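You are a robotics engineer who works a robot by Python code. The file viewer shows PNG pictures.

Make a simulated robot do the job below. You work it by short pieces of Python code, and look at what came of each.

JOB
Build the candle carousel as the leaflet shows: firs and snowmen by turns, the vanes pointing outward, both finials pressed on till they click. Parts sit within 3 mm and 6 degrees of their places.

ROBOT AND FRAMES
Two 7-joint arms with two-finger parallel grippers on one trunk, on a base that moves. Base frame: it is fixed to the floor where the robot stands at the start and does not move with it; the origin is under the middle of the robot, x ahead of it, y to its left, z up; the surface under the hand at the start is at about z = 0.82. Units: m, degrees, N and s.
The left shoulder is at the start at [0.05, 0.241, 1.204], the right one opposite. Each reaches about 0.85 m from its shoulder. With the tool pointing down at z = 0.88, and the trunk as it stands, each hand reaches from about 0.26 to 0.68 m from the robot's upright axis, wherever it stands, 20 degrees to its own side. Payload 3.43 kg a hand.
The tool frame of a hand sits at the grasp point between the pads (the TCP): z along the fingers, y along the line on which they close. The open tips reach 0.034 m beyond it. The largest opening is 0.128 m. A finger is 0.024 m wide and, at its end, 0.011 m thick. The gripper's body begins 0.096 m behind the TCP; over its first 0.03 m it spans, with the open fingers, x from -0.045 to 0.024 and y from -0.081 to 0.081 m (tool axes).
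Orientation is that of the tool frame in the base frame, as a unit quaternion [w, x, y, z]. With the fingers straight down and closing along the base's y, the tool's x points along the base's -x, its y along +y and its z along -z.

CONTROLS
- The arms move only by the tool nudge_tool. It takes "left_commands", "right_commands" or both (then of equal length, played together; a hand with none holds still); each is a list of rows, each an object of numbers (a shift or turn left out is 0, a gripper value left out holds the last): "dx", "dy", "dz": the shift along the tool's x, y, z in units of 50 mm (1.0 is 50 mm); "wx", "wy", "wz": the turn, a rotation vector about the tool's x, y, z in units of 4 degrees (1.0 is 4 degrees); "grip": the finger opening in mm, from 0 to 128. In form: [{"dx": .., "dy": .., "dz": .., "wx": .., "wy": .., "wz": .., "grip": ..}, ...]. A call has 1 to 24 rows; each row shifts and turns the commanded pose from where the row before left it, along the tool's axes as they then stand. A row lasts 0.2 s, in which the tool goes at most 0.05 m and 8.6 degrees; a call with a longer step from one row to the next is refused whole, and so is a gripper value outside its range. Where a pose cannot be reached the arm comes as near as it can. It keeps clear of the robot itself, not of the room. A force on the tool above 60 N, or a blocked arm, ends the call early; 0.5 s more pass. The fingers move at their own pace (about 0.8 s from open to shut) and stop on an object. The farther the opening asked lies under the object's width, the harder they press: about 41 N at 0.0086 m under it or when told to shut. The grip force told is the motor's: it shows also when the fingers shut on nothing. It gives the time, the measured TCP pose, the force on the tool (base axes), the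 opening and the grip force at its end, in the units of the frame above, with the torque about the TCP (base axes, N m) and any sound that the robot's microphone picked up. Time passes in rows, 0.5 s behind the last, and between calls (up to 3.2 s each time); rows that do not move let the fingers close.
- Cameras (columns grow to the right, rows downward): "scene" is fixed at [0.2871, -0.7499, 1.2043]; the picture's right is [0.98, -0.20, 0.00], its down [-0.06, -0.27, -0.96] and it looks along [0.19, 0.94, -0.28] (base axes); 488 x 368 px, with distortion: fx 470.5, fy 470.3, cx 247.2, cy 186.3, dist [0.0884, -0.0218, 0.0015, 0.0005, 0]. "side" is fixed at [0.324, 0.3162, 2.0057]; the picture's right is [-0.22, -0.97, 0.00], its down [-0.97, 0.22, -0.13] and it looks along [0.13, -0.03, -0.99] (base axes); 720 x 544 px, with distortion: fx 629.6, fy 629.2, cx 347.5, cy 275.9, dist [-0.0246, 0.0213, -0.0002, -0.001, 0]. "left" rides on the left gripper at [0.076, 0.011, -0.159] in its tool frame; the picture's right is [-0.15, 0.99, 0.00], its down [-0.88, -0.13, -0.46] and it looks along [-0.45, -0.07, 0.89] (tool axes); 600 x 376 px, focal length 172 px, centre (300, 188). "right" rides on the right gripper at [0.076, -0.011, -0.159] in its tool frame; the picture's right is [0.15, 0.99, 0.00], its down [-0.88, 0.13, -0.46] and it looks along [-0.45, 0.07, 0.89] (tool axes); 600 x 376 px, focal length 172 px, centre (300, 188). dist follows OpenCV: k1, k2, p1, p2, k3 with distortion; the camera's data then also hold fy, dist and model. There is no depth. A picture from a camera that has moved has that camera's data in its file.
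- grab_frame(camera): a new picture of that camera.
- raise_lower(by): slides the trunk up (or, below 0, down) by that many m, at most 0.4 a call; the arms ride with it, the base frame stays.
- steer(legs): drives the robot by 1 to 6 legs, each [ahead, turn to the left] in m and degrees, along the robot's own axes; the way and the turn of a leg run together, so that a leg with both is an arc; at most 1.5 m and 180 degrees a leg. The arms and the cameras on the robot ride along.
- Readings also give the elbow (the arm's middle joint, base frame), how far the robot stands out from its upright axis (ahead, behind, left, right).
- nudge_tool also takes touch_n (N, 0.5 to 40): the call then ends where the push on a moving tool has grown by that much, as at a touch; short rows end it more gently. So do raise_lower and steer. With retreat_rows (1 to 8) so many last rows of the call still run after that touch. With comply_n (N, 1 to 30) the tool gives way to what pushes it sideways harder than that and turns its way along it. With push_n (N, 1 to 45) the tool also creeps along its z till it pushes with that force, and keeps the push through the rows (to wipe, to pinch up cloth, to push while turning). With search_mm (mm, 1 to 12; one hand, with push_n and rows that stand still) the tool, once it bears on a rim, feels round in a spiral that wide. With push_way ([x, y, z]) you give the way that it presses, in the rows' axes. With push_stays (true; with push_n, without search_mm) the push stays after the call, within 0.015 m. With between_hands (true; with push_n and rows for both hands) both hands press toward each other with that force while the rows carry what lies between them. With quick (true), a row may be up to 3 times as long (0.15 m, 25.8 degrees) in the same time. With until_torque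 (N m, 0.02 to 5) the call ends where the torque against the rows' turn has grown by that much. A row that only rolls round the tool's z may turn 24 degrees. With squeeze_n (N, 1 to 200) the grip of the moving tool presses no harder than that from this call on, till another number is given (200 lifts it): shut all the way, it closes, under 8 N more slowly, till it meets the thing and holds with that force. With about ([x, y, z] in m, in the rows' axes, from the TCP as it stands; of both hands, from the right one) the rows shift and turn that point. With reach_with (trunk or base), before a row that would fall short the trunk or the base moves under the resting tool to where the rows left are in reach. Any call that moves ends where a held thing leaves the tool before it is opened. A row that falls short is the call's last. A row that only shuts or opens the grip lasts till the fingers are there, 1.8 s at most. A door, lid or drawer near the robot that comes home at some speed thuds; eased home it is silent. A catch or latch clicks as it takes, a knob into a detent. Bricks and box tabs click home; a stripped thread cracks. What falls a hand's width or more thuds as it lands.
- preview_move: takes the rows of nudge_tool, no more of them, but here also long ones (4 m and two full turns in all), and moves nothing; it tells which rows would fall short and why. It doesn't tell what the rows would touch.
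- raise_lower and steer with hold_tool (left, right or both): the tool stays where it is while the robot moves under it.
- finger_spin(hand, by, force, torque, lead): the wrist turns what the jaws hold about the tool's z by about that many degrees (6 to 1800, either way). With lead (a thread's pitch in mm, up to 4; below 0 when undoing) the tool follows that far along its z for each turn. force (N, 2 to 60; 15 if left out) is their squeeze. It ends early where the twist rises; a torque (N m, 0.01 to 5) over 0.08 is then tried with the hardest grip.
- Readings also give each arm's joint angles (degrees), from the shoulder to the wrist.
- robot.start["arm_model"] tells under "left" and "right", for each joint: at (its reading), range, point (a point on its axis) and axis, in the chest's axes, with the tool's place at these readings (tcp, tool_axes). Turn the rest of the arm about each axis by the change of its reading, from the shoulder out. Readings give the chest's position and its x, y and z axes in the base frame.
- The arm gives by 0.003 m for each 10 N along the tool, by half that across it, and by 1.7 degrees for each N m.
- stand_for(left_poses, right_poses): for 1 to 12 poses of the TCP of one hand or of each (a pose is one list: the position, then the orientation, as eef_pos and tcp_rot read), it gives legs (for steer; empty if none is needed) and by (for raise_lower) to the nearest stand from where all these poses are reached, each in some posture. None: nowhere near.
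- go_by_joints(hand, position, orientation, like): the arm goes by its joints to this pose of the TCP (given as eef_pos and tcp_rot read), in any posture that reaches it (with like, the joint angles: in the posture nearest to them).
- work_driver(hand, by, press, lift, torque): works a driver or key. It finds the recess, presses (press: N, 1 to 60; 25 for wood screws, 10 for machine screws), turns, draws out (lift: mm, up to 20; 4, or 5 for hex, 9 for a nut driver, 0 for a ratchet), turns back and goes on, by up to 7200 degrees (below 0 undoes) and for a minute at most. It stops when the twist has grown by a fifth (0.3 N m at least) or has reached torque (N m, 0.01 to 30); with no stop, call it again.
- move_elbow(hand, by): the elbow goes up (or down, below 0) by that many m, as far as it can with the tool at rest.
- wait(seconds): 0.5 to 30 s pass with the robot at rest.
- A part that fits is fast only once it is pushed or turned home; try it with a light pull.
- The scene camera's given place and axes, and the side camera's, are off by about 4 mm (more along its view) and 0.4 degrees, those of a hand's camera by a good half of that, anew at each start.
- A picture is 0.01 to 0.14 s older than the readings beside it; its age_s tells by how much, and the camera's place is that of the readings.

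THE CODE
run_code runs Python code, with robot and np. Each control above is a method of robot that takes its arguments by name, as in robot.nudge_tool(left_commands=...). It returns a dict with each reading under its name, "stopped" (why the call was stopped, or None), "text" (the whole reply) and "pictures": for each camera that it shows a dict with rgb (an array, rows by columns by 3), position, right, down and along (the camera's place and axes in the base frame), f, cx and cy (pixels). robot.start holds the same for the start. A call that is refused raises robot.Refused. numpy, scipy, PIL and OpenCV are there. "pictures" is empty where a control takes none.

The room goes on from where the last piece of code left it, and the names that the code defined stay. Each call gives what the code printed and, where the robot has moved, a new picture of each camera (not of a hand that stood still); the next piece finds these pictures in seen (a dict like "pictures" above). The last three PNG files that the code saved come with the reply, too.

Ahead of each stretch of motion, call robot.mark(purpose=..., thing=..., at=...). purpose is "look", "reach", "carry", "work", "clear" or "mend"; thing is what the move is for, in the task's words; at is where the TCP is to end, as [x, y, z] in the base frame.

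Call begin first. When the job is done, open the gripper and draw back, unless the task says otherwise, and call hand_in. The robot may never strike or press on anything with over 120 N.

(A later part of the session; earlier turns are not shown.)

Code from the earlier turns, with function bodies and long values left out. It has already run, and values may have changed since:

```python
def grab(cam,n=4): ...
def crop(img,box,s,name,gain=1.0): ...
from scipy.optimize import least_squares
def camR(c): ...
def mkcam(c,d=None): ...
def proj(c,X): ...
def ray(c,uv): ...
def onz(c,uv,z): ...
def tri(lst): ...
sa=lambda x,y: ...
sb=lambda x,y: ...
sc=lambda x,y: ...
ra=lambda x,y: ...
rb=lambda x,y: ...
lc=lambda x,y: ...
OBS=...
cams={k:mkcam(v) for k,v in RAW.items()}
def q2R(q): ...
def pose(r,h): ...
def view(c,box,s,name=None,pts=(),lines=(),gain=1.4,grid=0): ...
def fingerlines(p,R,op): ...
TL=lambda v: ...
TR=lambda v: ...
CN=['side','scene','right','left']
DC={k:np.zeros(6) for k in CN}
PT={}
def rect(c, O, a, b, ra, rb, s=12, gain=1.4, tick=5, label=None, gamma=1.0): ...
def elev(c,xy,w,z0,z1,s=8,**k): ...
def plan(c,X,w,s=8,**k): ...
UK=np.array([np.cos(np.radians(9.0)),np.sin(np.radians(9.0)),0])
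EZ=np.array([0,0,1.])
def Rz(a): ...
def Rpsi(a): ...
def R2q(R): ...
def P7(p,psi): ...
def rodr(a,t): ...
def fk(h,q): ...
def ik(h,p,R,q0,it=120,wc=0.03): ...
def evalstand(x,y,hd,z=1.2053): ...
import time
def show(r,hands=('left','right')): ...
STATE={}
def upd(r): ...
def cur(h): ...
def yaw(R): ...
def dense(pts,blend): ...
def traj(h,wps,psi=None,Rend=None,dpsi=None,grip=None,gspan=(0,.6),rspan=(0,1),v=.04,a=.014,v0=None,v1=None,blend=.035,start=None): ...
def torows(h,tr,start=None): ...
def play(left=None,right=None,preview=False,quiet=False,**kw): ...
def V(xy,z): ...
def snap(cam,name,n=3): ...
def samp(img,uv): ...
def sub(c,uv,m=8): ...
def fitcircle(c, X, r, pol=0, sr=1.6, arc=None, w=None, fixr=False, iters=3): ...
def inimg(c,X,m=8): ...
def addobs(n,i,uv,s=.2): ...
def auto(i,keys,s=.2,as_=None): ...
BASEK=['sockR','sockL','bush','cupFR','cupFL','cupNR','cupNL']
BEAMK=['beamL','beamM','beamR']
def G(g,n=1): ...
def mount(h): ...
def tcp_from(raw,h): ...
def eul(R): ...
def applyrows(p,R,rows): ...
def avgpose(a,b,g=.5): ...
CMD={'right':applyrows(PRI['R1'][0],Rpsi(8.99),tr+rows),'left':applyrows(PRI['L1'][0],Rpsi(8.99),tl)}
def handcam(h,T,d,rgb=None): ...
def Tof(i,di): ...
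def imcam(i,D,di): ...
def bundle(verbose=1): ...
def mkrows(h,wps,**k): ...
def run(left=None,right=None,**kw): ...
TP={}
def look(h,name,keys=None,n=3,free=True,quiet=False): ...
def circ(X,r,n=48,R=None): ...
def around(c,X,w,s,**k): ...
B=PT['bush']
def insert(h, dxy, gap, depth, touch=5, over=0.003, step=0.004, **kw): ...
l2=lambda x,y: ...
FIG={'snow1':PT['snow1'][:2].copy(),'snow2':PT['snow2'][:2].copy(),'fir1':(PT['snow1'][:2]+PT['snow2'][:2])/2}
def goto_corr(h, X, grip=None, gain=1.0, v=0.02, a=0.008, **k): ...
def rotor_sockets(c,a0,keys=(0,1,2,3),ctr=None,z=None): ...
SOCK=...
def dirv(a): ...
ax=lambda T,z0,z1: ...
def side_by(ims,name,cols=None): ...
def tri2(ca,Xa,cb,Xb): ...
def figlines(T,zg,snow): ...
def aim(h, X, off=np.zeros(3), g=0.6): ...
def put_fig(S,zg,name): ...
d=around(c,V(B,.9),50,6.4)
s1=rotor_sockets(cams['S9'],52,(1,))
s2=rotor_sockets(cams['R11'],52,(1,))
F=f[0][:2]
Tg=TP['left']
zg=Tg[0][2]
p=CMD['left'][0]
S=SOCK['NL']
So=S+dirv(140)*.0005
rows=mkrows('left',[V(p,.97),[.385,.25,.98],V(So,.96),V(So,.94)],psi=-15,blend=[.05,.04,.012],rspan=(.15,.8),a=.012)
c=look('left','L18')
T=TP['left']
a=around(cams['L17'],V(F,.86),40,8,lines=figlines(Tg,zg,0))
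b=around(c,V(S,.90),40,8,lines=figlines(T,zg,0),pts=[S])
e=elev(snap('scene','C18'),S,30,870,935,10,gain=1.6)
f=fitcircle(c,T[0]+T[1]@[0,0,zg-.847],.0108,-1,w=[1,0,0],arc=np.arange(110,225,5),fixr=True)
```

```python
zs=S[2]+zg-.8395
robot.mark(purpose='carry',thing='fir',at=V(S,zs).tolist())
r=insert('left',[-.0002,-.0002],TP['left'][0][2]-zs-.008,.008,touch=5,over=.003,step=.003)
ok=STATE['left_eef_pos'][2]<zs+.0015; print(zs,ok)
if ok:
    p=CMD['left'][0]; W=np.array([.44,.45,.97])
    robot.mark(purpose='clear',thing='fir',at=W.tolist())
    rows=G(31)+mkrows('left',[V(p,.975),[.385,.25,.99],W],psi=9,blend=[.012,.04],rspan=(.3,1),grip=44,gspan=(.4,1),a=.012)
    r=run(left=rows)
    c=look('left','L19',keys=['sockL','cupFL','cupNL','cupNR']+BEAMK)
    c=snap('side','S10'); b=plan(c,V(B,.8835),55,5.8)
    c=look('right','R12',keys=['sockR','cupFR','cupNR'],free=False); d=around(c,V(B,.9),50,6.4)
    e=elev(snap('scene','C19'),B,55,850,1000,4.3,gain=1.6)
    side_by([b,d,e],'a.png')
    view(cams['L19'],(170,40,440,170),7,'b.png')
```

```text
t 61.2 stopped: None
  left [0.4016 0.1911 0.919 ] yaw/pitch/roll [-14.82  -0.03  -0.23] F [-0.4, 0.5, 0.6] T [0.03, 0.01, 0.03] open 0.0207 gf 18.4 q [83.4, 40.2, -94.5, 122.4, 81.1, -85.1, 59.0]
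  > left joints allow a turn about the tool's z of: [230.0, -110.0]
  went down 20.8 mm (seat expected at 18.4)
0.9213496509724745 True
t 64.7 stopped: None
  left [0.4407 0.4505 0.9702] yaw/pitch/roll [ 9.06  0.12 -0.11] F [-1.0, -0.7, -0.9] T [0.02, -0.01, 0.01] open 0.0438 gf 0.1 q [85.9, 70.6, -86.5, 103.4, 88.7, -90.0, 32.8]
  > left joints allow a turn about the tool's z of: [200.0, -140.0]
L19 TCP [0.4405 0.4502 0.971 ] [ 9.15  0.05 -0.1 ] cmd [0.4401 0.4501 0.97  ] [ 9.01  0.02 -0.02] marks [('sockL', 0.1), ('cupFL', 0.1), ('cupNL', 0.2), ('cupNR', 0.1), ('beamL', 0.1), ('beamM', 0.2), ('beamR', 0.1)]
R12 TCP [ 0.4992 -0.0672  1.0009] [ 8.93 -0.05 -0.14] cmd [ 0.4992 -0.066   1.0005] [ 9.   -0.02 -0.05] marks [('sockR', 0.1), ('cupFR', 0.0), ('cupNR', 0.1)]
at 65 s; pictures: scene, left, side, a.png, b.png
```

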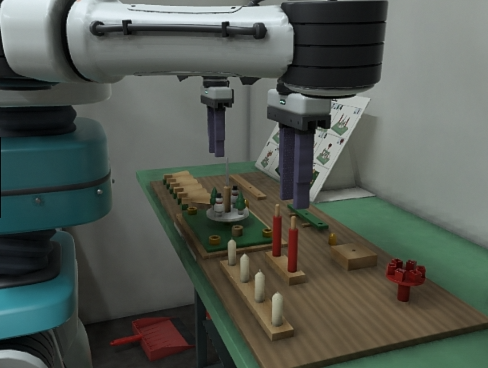

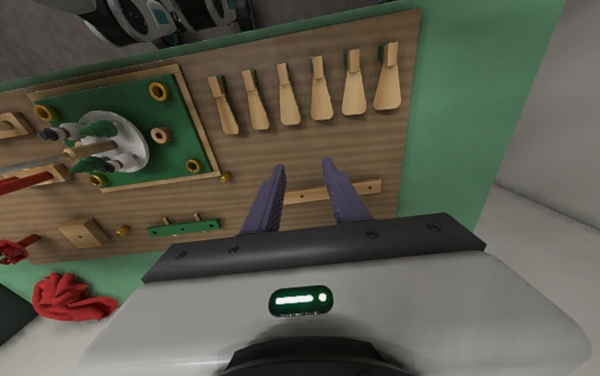

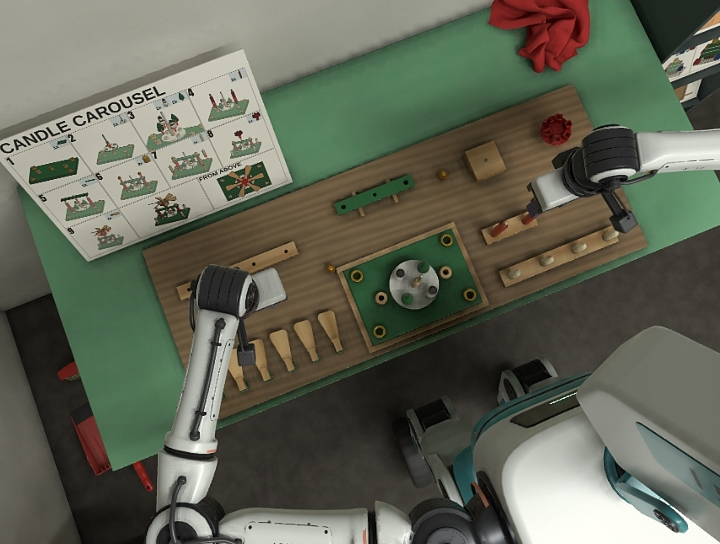

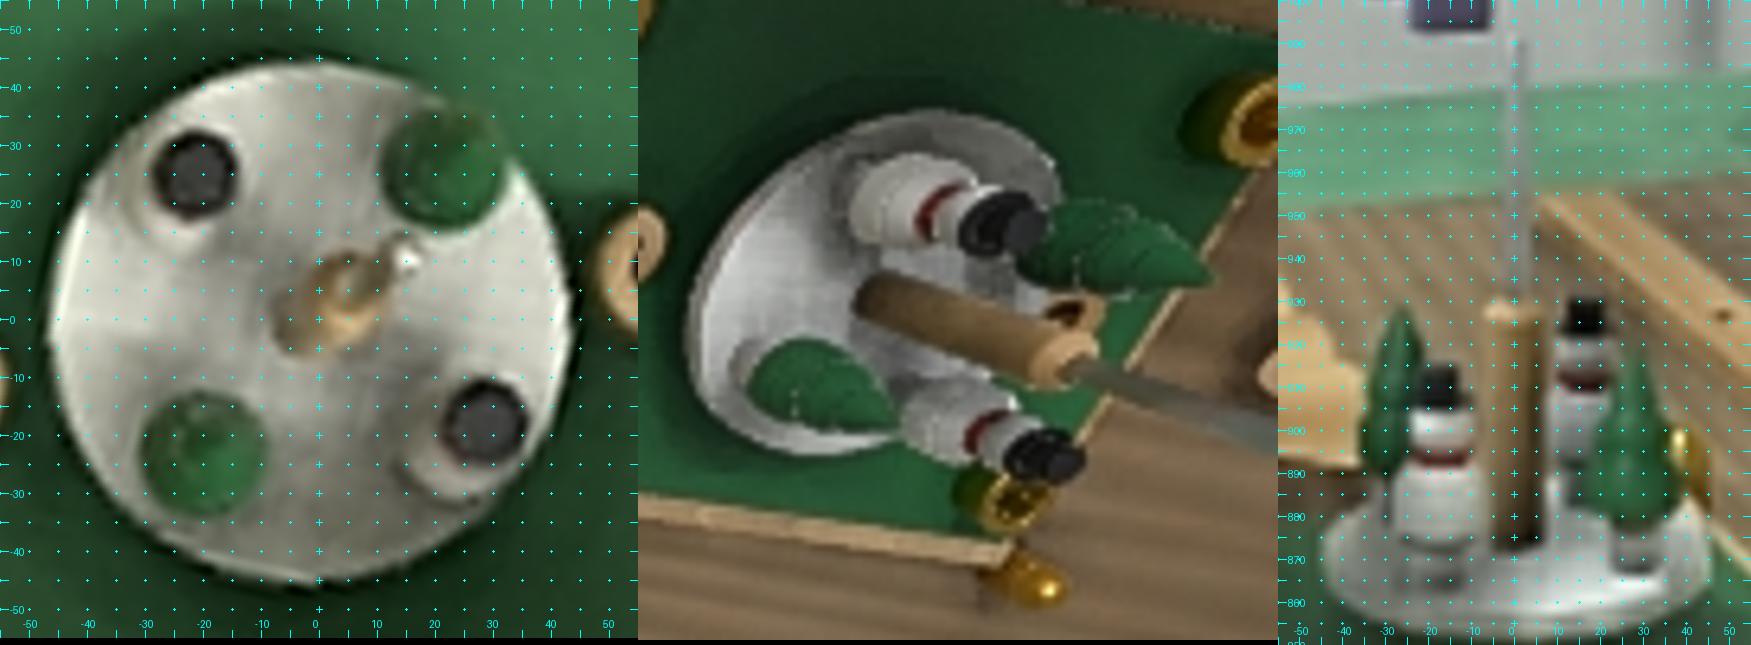

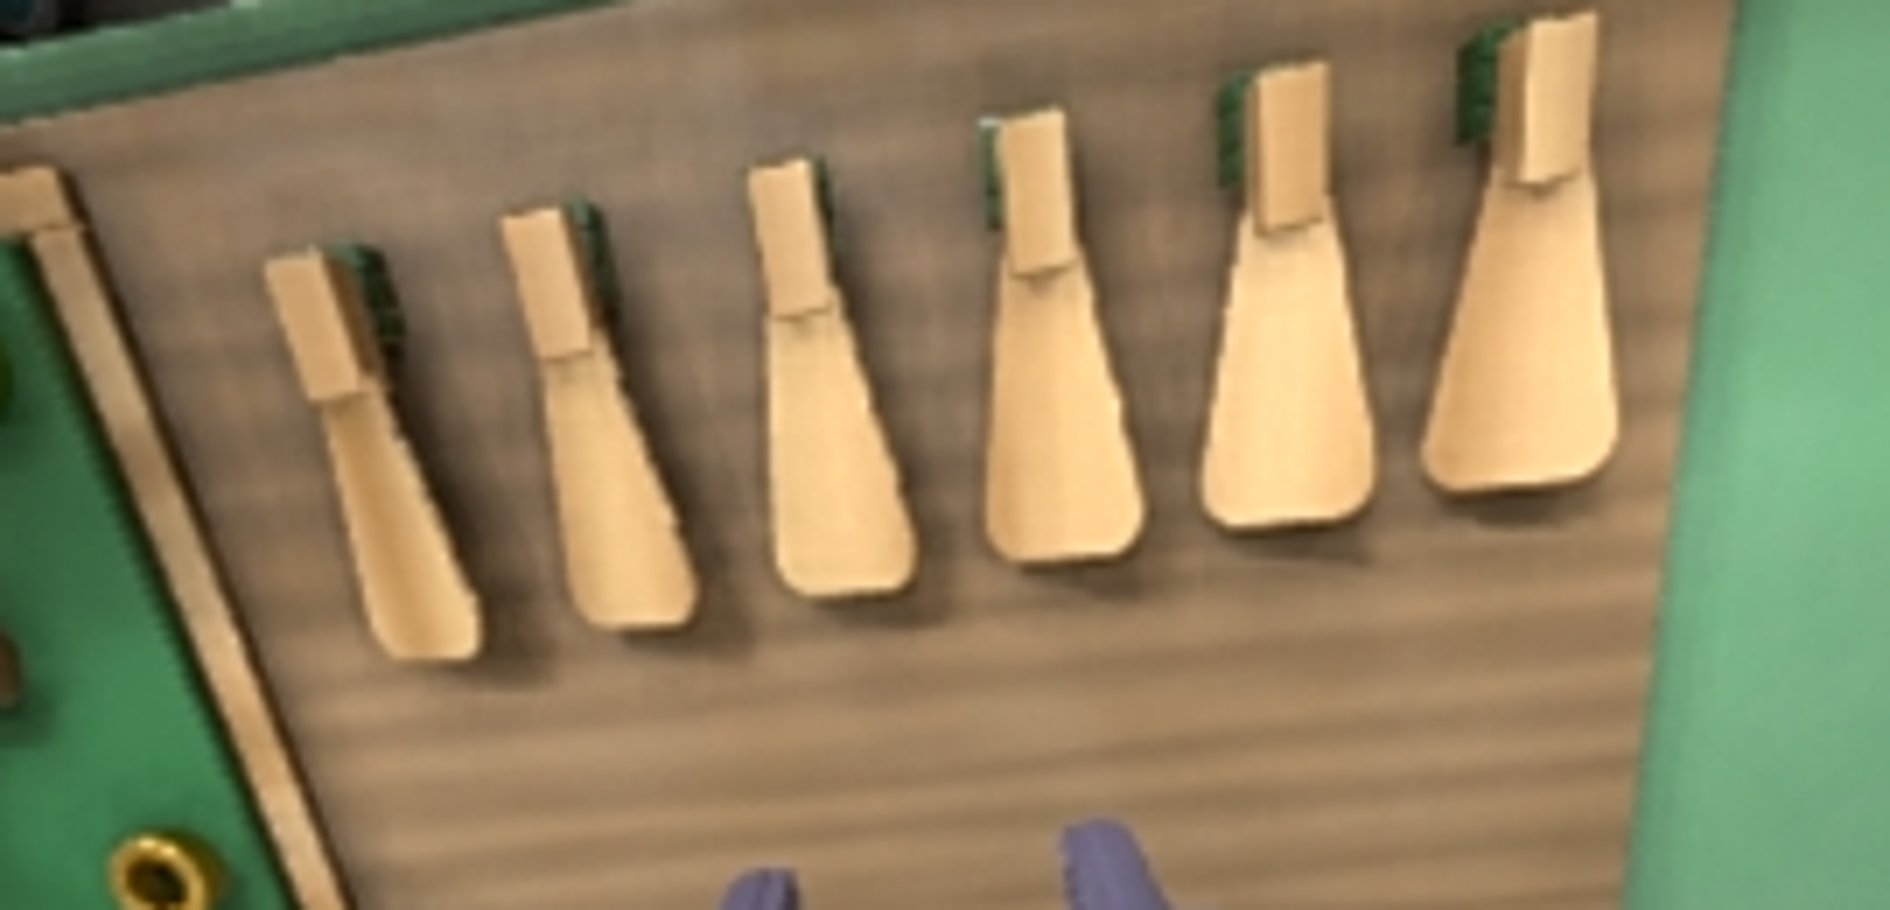

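```python
for k in list(OBS):
    OBS[k]=[o for o in OBS[k] if not (o[0] in('R7','R8','R9','R10','R11','R12','L14','L15'))]
t=time.time(); bundle(0); print(time.time()-t)
for c_ in CN: print(c_,(DC[c_][:3]*1000).round(2),np.degrees(DC[c_][3:]).round(3))
for k in BASEK+BEAMK: print(k,PT[k])
def cyl_edges(c,A,z,r,w=None,sr=2.0):
    # A: axis point at height z. gives (normal, offset, radius, px per m)
    X=V(A,z); d=X-c['p']; d[2]=0; D=np.linalg.norm(d); d/=D; n=np.array([d[1],-d[0],0]); out=[]
    for sg in(-1,1):
        b=np.arcsin(min(.9,r/D)); m=sg*n*np.cos(b)-d*np.sin(b)
        E=X+m*r; u0=proj(c,E)[0]; tz=proj(c,E+EZ*1e-3)[0]-u0; tz/=np.linalg.norm(tz); nn=np.array([tz[1],-tz[0]])
        k=(proj(c,E+m*1e-4)[0]-u0)@nn/1e-4
        if k<0: nn=-nn;k=-k
        t=np.linspace(-sr,sr,41); uv=u0+t[:,None]*nn+np.array([-1,0,1.])[:,None,None]*tz*.7
        I=sub(c,uv).mean(0); Gd=np.gradient(I,axis=0)
        g=np.linalg.norm(Gd,axis=1) if w is None else -(Gd@np.array(w,float))
        if g.argmax() in(0,40) or g.max()<=0: return None
        ww=np.clip(g-.6*g.max(),0,None); out.append((ww*t).sum()/ww.sum()/k)
    return n,(out[1]-out[0])/2,r+(out[0]+out[1])/2,k
def fitaxis(views,xy,segs,z0,tilt=(0,0),tsd=.02,verbose=True):
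    # segs: list of (z list, radius, colour weights); axis = xy + tilt*(z-z0)
    x=np.array([xy[0],xy[1],tilt[0],tilt[1]],float); x00=x.copy()
    for it in range(3):
        rowsA=[];b=[];info={}
        for nm in views:
            c=cams[nm]
            for zs_,r,w in segs:
                for z in zs_:
                    A=x[:2]+x[2:]*(z-z0)
                    if not inimg(c,V(A,z)): continue
                    e=cyl_edges(c,A,z,r,w)
                    if e is None or abs(e[2]-r)*e[3]>.8: continue
                    n,o,rr,k=e; rowsA.append(np.array([n[0],n[1],n[0]*(z-z0),n[1]*(z-z0)])*k/.25); b.append(o*k/.25); info.setdefault(nm,[]).append((o*1e3,rr*1e3))
        if not b: return None
        A_=np.array(rowsA); b=np.array(b); pr=1/np.array([.003,.003,tsd,tsd])
        s=least_squares(lambda d:np.concatenate([A_@d-b,(x+d-x00)*pr]),np.zeros(4),loss='soft_l1',x_scale=1e-3); x+=s.x
    if verbose: print('axis at z=%.3f'%z0,x[:2],'tilt deg',np.degrees(x[2:]).round(2),{k:(len(v),round(float(np.mean([a[0] for a in v])),2),round(float(np.mean([a[1] for a in v])),1)) for k,v in info.items()})
    return x
RED=[.6,-1,0]
PIL={}
for k in('pilL','pilR'):
    PIL[k]=fitaxis(['scene','R4','R5','L9','L12','R2'],PT[k],[(np.arange(.852,.916,.006),.0075,RED)],.90)
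side_by([elev(cams[i],PIL[k][:2],14,835,950,8,gain=1.6,label=i+k) for k in('pilL','pilR') for i in('scene','R4','L12','R6')],'a.png')
```

```text
4.198403835296631
side [-0.72  3.22 -0.31] [ 0.144 -0.01  -0.159]
scene [  0.98   0.92 -12.22] [-0.168 -0.305 -0.267]
right [ 1.3  -0.76  1.32] [-0.012  0.151 -0.066]
left [-3.1  -0.77  2.2 ] [-0.348 -0.269  0.122]
sockR [0.4363 0.1062 0.8624]
sockL [0.416  0.2324 0.8624]
bush [0.426  0.1694 0.8661]
cupFR [0.4945 0.0894 0.858 ]
cupFL [0.466  0.2668 0.858 ]
cupNR [0.3862 0.0718 0.8581]
cupNL [0.3576 0.2494 0.8581]
beamL [0.6014 0.2621 0.8461]
beamM [0.6115 0.1989 0.8462]
beamR [0.6218 0.1359 0.8462]
axis at z=0.900 [ 0.4893 -0.0026] tilt deg [-0.01  0.41] {'scene': (11, 0.14, 7.4), 'R4': (11, 0.11, 7.3), 'R5': (11, 0.02, 7.5), 'L9': (11, 0.07, 7.4), 'L12': (11, -0.1, 7.3), 'R2': (11, 0.07, 7.6)}
axis at z=0.900 [ 0.4998 -0.0671] tilt deg [ 0.15 -0.15] {'scene': (11, 0.02, 7.5), 'R4': (11, 0.04, 7.5), 'R5': (11, 0.04, 7.5), 'L9': (11, 0.08, 7.5), 'L12': (11, -0.21, 7.4), 'R2': (11, -0.04, 7.7)}
at 65 s; pictures: a.png
```

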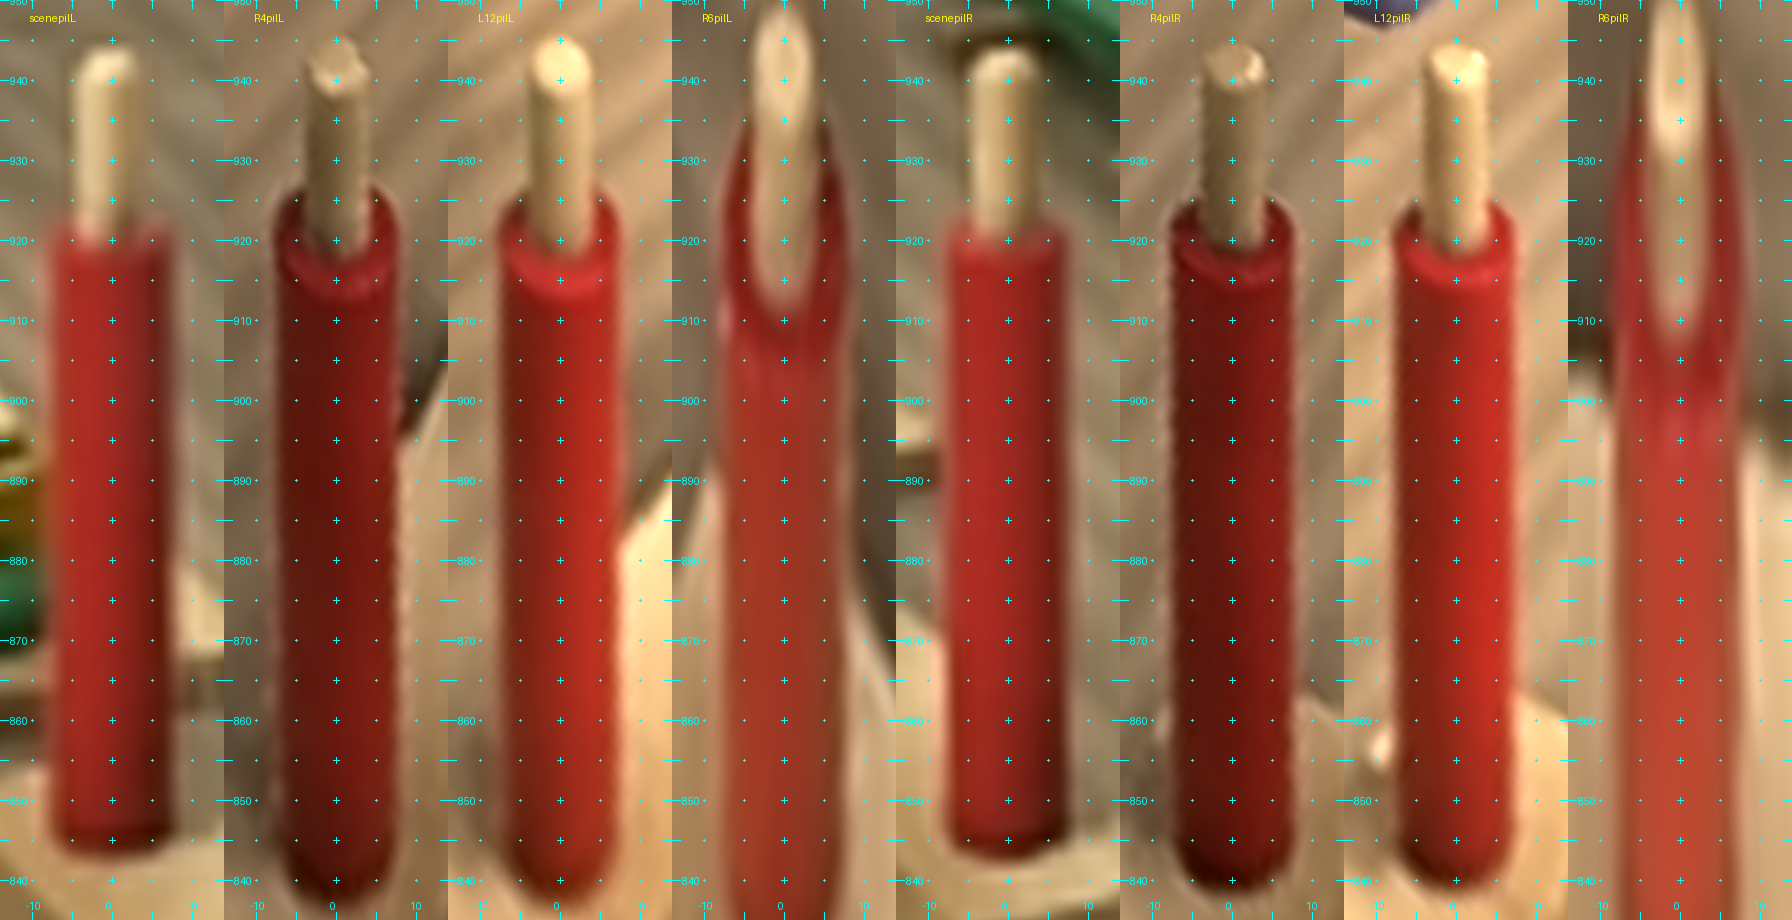

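```python
B=PT['bush']
c=look('right','R13',keys=['sockR','cupFR','cupNR']+['beamR','beamM','beamL'])
F=PIL['pilR'][:2]
robot.mark(purpose='reach',thing='pillar',at=V(F,.926).tolist())
r=run(right=goto_corr('right',V(F,.926),gain=.6,grip=32,v=.03,a=.011)+G(0),squeeze_n=30)
c=look('right','R14',keys=['sockR','cupFR','cupNR']+BEAMK,free=False); Tg=TP['right']; zg=Tg[0][2]
offg=Tg[1].T@(V(F,.832)-Tg[0]); print('peg in tool',offg)
assert .012<STATE['right_opening']<.017
p=CMD['right'][0]; S=PT['sockL']; zh=S[2]+.011+zg-.832
robot.mark(purpose='carry',thing='pillar',at=V(S,zh).tolist())
rows=mkrows('right',[V(p,1.06),[.49,.17,1.06],V(S+[.01,.006,0],1.03),V(S,zh+.02),V(S,zh)],psi=9,blend=[.03,.05,.03,.012],a=.012)
play(right=rows,preview=True)
```

```text
R13 TCP [ 0.4991 -0.0672  1.001 ] [ 8.91 -0.03 -0.15] cmd [ 0.4992 -0.066   1.0005] [ 9.   -0.02 -0.05] marks [('sockR', 0.0), ('cupFR', 0.0), ('cupNR', 0.1), ('beamR', 0.1), ('beamM', 0.1), ('beamL', 0.2)]
t 67.0 stopped: None
  right [ 0.4996 -0.0669  0.9277] yaw/pitch/roll [9.06 0.   0.  ] F [-0.1, 0.4, 0.3] T [-0.02, -0.03, 0.03] open 0.0148 gf 27.4 q [82.0, 38.4, -89.0, 110.9, -97.3, 88.7, -107.5]
  > right joints allow a turn about the tool's z of: [280.0, -60.0]
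R14 TCP [ 0.4991 -0.0672  0.9272] [ 9.08 -0.   -0.15] cmd [ 0.4996 -0.0664  0.9259] [ 8.99 -0.02 -0.07] marks [('sockR', 0.0), ('cupFR', 0.2), ('cupNR', 0.1)]
peg in tool [-0.0007  0.0002  0.0952]
right hand would fall short: row 14 (row 14: the arm would meet the robot's body; short by 0.012 m and 0.0 degrees; another posture of the arm reaches the last pose; with reach_with the robot looks for a place from which the rows are in reach)
at 67 s; pictures: scene, right, side
```

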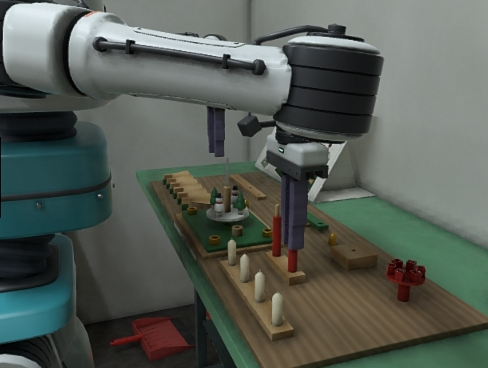

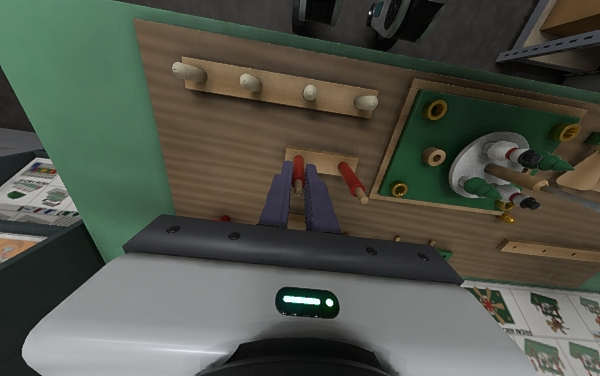

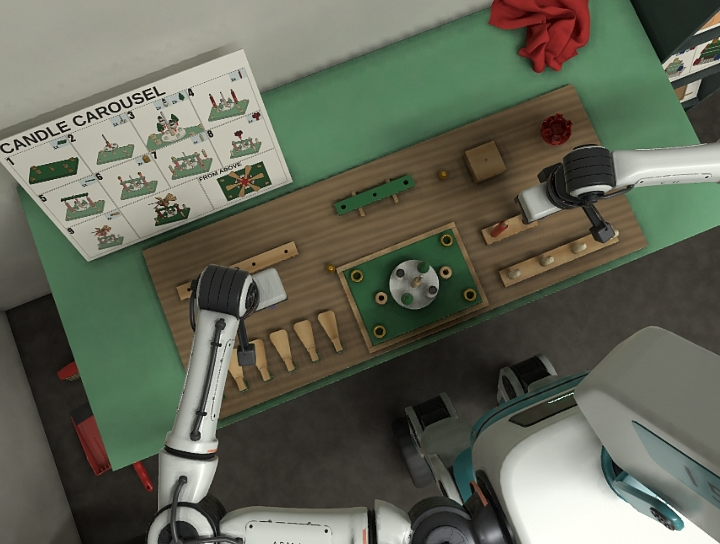

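```python
print(len(rows)); pp=CMD['right']
for i in range(len(rows)):
    pp=applyrows(*pp,[rows[i]]); print(i+1,pp[0])
for wps,bl in [([V(p,1.06),[.49,.17,1.05],V(S+[.02,0,0],1.01),V(S,zh+.015),V(S,zh)],[.03,.05,.03,.012]),
    ([V(p,1.06),[.49,.17,1.03],V(S+[.035,0,0],.99),V(S,zh+.012),V(S,zh),V(S,zh-.025)],[.03,.05,.03,.012,.001]),
    ([V(p,1.06),[.37,.11,1.04],V(S+[-.04,0,0],.99),V(S,zh+.012),V(S,zh),V(S,zh-.025)],[.03,.05,.03,.012,.001])]:
    rr=mkrows('right',wps,psi=9,blend=bl,a=.012); print(len(rr)); play(right=rr,preview=True)
lr=mkrows('left',[CMD['left'][0]+[0,.08,0]])
play(lr,rows,preview=True)
```

```text
16
1 [ 0.4996 -0.0664  0.9371]
2 [ 0.4996 -0.0664  0.9592]
3 [ 0.4996 -0.0664  0.9921]
4 [ 0.4996 -0.0664  1.0302]
5 [ 0.4988 -0.0467  1.0589]
6 [ 0.4972 -0.0087  1.06  ]
7 [0.4957 0.0294 1.06  ]
8 [0.4942 0.0675 1.06  ]
9 [0.4926 0.1055 1.06  ]
10 [0.4892 0.1434 1.0591]
11 [0.4765 0.1787 1.0536]
12 [0.4545 0.208  1.0434]
13 [0.4301 0.2321 1.0277]
14 [0.4186 0.234  0.9992]
15 [0.416  0.2325 0.9786]
16 [0.416  0.2324 0.9686]
15
every row is in reach
16
every row is in reach
16
every row is in reach
right hand would fall short: row 14 (row 14: the arm would meet the robot's body; short by 0.012 m and 0.0 degrees; another posture of the arm reaches the last pose; with reach_with the robot looks for a place from which the rows are in reach)
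at 67 s; pictures: scene, side
```

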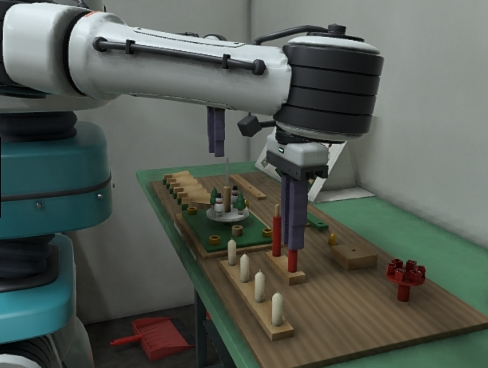

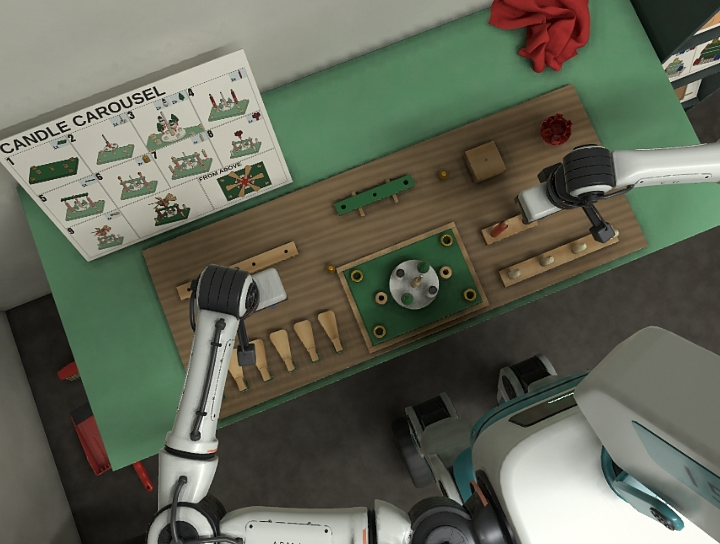

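```python
rows=mkrows('right',[V(p,1.06),[.50,.195,1.035],V(S+[.03,.002,0],.995),V(S,zh+.012),V(S,zh)],psi=9,blend=[.03,.04,.025,.012],a=.012)
txt=robot.preview_move(right_commands=rows)['text']; print(txt)
if 'every row' in txt:
    r=run(right=rows)
    c=look('right','R15',keys=['cupFL','cupNL','cupNR','cupFR','sockR']); T=TP['right']
    snap('scene','C20'); look('left','L20',keys=['cupFL','cupNL','sockL']+BEAMK,free=False)
    tip=T[0]+T[1]@offg; print('tip by hand',tip,'socket',S)
    x=fitaxis(['C20','L20','R15'],tip,[(np.arange(tip[2]+.017,tip[2]+.052,.004),.0075,RED)],tip[2],tsd=.005)
    side_by([around(c,V(S,.9),40,8,pts=[S,tip],lines=[circ(S,.011),circ(tip+EZ*.014,.0075)]),elev(cams['C20'],S,20,850,940,8,gain=1.6),elev(cams['L20'],S,20,850,940,8,gain=1.6)],'a.png')
```

```text
every row is in reach
t 70.5 stopped: None
  right [0.4185 0.2317 0.9696] yaw/pitch/roll [8.95 0.   0.  ] F [-0.1, 0.0, -0.3] T [-0.01, 0.04, -0.01] open 0.0148 gf 28.0 q [89.8, -17.7, -90.4, 68.6, -90.0, 89.8, -93.7]
  > right joints allow a turn about the tool's z of: [260.0, -70.0]
R15 TCP [0.4183 0.2322 0.9693] [ 8.93 -0.01 -0.07] cmd [0.4164 0.2323 0.9687] [8.99 0.   0.  ] marks [('cupNL', 0.1), ('cupNR', 0.0), ('cupFR', 0.1), ('sockR', 0.0)]
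L20 TCP [0.44   0.4495 0.971 ] [ 9.1  -0.02 -0.06] cmd [0.4402 0.4501 0.9703] [ 9.05  0.03 -0.04] marks [('cupFL', 0.0), ('cupNL', 0.0), ('sockL', 0.2), ('beamL', 0.1), ('beamM', 0.1), ('beamR', 0.0)]
tip by hand [0.419  0.2325 0.8741] socket [0.416  0.2324 0.8624]
axis at z=0.874 [0.419  0.2326] tilt deg [ 0.1  -0.07] {'C20': (9, 0.57, 7.5), 'L20': (7, 0.15, 7.4), 'R15': (9, -0.04, 6.8)}
at 70 s; pictures: scene, right, side, a.png
```

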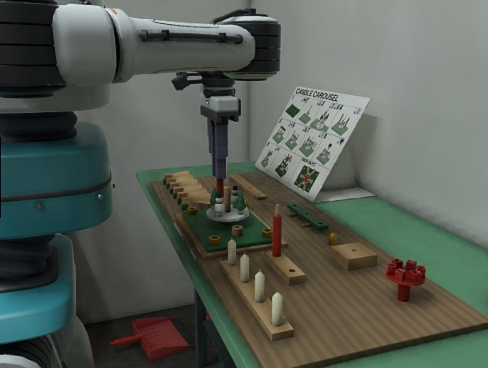

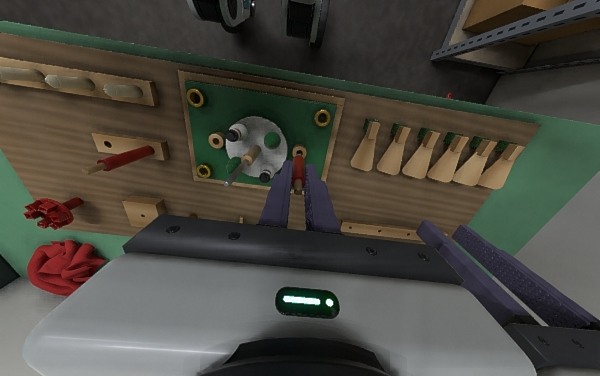

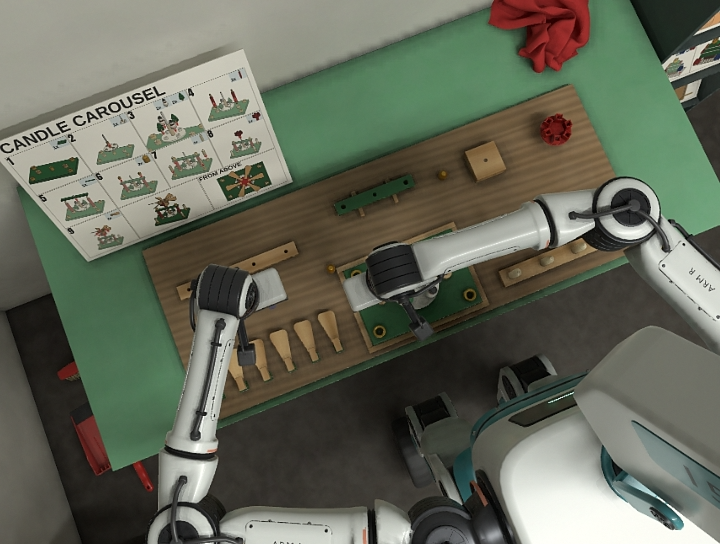

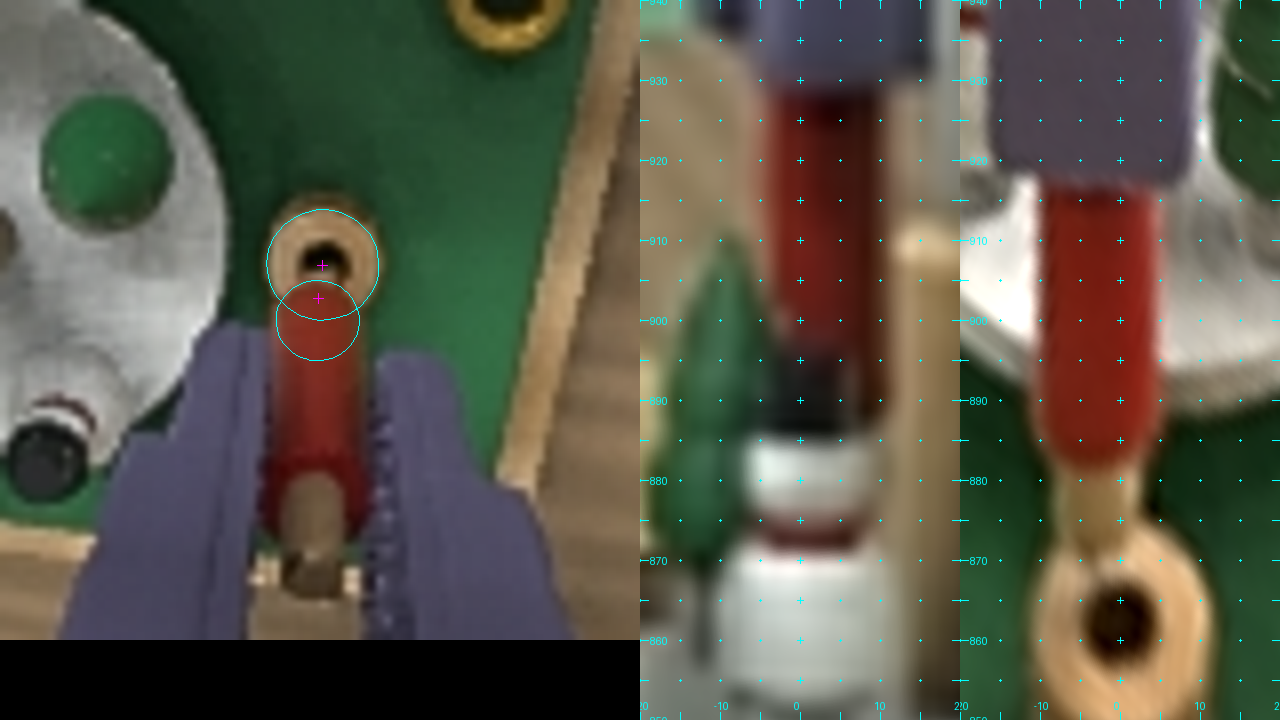

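```python
def shift(h,d,n=2,**kw):
    p,R=CMD[h]; d=np.array(d,float)
    tr=[(p+np.array([d[0],d[1],0])*min(1,1.4*k/n)+EZ*d[2]*k/n,R,None) for k in range(1,n+1)]
    return run(**{h:torows(h,tr,start=(p,R))},**kw)
robot.mark(purpose='carry',thing='pillar',at=V(S,S[2]+zg-.846).tolist())
r=shift('right',[-.0027,-.0001,-.008])
c=look('right','R16',keys=['cupFL','cupNL','cupNR','cupFR','sockR']); T=TP['right']
snap('scene','C21'); look('left','L21',keys=['cupFL','cupNL','sockL']+BEAMK,free=False,quiet=True)
tip=T[0]+T[1]@offg; print('tip by hand',tip,'socket',S)
x=fitaxis(['C21','L21','R16'],tip,[(np.arange(tip[2]+.017,tip[2]+.052,.004),.0075,RED)],tip[2],tsd=.005)
side_by([around(c,V(S,.9),40,8,pts=[S,tip],lines=[circ(S,.011),circ(tip+EZ*.014,.0075)]),elev(cams['C21'],S,20,850,940,8,gain=1.6),elev(cams['L21'],S,20,850,940,8,gain=1.6)],'a.png')
```

```text
t 71.3 stopped: None
  right [0.4153 0.2315 0.9602] yaw/pitch/roll [9.06 0.   0.  ] F [0.5, 0.1, -0.3] T [-0.01, 0.03, 0.02] open 0.0148 gf 27.3 q [89.0, -17.6, -91.2, 69.2, -90.5, 89.1, -93.1]
  > right joints allow a turn about the tool's z of: [260.0, -70.0]
R16 TCP [0.415  0.2315 0.9605] [ 8.98 -0.04 -0.12] cmd [0.4144 0.2321 0.9608] [ 8.99 -0.   -0.02] marks [('cupNL', 0.1), ('cupNR', 0.0), ('cupFR', 0.1), ('sockR', 0.0)]
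tip by hand [0.4158 0.2316 0.8653] socket [0.416  0.2324 0.8624]
axis at z=0.865 [0.4158 0.2318] tilt deg [ 0.13 -0.1 ] {'C21': (6, 0.85, 7.0), 'L21': (7, 0.08, 7.4), 'R16': (9, -0.06, 7.0)}
at 71 s; pictures: scene, right, side, a.png
```

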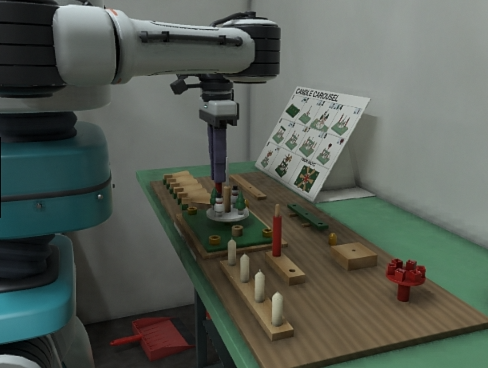

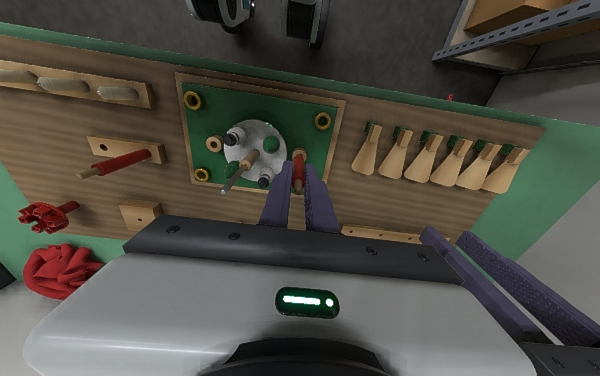

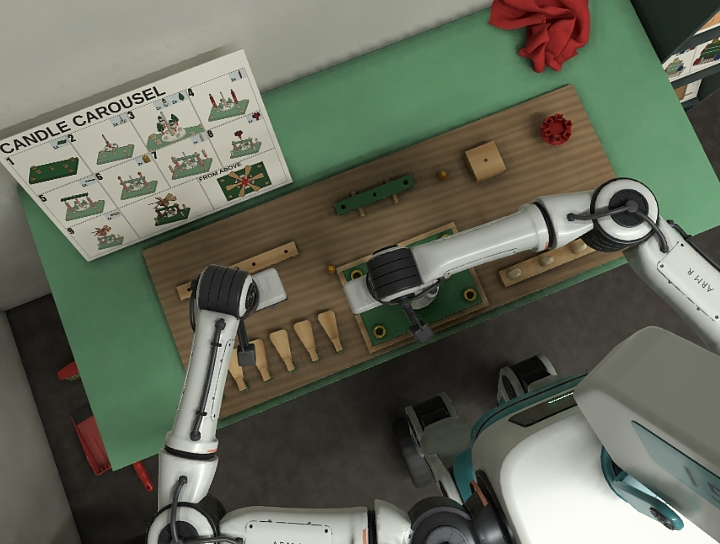

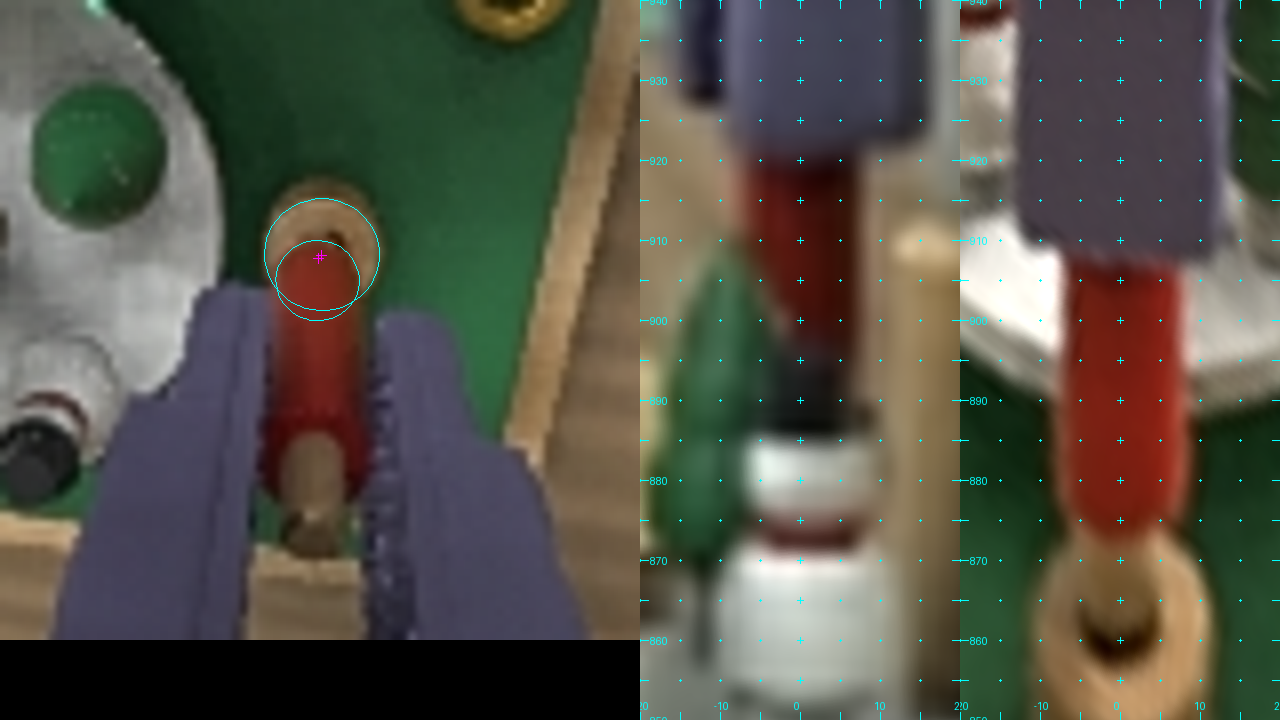

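```python
zs=S[2]+zg-.846
r=insert('right',[.0004,.0006],.003,.014,touch=8,over=.003,step=.004)
c=look('right','R17',keys=['cupFL','cupNL','cupNR','cupFR','sockR'],free=False); print('seat z',zs)
look('left','L22',keys=['cupFL','cupNL']+BEAMK,free=False,quiet=True)
side_by([around(c,V(S,.9),40,8),elev(cams['L22'],S,20,840,920,8,gain=1.6)],'a.png')
```

```text
t 72.8 stopped: None
  right [0.4156 0.2324 0.9425] yaw/pitch/roll [8.95 0.   0.  ] F [-0.8, 0.4, 5.7] T [0.04, 0.03, 0.02] open 0.0148 gf 27.5 q [87.3, -17.9, -92.8, 68.6, -91.6, 87.4, -93.4]
  > right joints allow a turn about the tool's z of: [260.0, -70.0]
  went down 18.0 mm (seat expected at 17.0)
R17 TCP [0.4154 0.2325 0.9428] [ 8.94  0.01 -0.13] cmd [0.415  0.2325 0.9407] [ 8.99 -0.01 -0.05] marks [('cupNL', 0.1), ('cupNR', 0.0), ('cupFR', 0.1), ('sockR', 0.1)]
seat z 0.9435867559085797
at 73 s; pictures: scene, right, side, a.png
```

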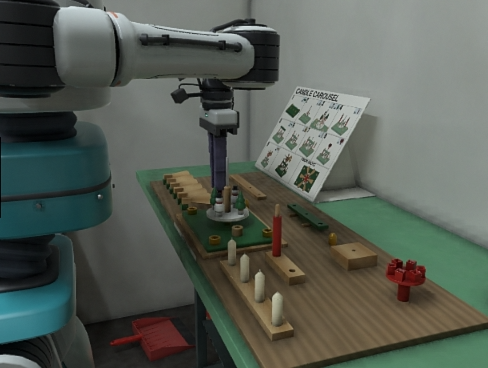

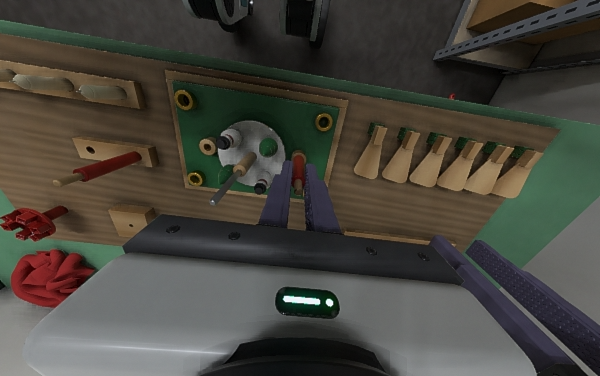

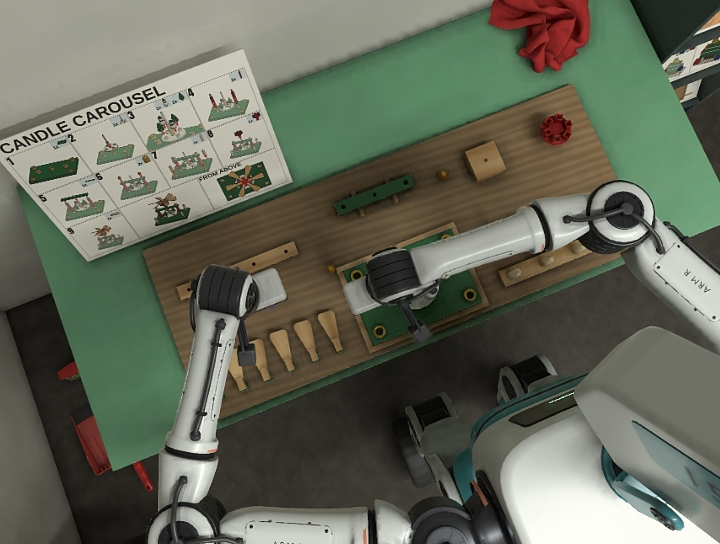

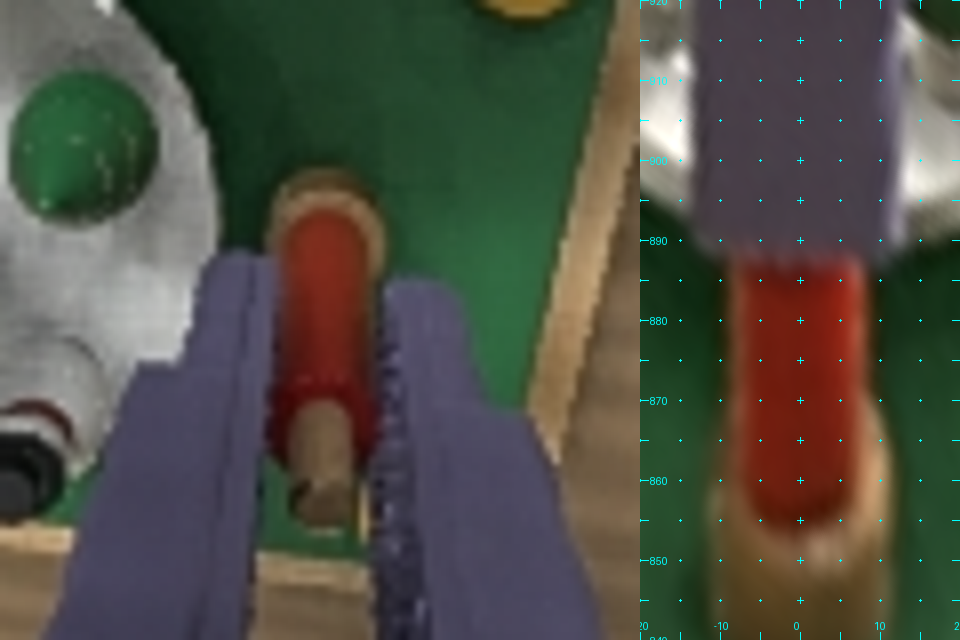

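```python
p=CMD['right'][0]; F=PIL['pilL'][:2]
rows=G(28)+mkrows('right',[V(p,.985),V(p+UK*.04,1.0),[.505,.19,1.01],V(F,1.01),V(F,.955)],psi=9,blend=[.015,.02,.04,.025],a=.012,grip=32,gspan=(.4,1))
txt=robot.preview_move(right_commands=rows)['text']; print(txt)
if 'every row' in txt:
    robot.mark(purpose='clear',thing='pillar',at=V(F,.955).tolist())
    r=run(right=rows)
    c=look('right','R18',keys=['sockR','cupFR','cupNR']+BEAMK)
    robot.mark(purpose='reach',thing='pillar',at=V(F,.926).tolist())
    r=run(right=goto_corr('right',V(F,.926),gain=.6)+G(0),squeeze_n=30)
    c=look('right','R19',keys=['sockR','cupFR','cupNR']+BEAMK,free=False); Tg=TP['right']; zg=Tg[0][2]
    offg=Tg[1].T@(V(F,.832)-Tg[0]); offg[1]=.0002; print('peg in tool',offg)
    assert .012<STATE['right_opening']<.017
    p=CMD['right'][0]; S=PT['sockR']; zh=S[2]+.008+zg-.832; Sg=S-Rpsi(9)@offg
    robot.mark(purpose='carry',thing='pillar',at=V(S,zh).tolist())
    rows=mkrows('right',[V(p,.995),V(Sg,.995),V(Sg,zh)],psi=9,blend=[.03,.02],a=.011)
    r=run(right=rows)
    c=look('right','R20',keys=['cupFL','cupNL','cupNR','cupFR']); T=TP['right']
    snap('scene','C22')
    tip=T[0]+T[1]@offg; print('tip by hand',tip,'socket',S)
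    x=fitaxis(['C22','R20'],tip,[(np.arange(tip[2]+.017,tip[2]+.052,.004),.0075,RED)],tip[2],tsd=.005)
    side_by([around(c,V(S,.9),40,8,pts=[S,tip],lines=[circ(S,.011),circ(tip+EZ*.014,.0075)]),elev(cams['C22'],S,20,850,940,8,gain=1.6)],'a.png')
```

```text
right hand would fall short: row 4 (row 4: the arm would meet the robot's body; short by 0.016 m and 0.0 degrees; another posture of the arm reaches the last pose; with reach_with the robot looks for a place from which the rows are in reach)
at 73 s; pictures: scene, side
```

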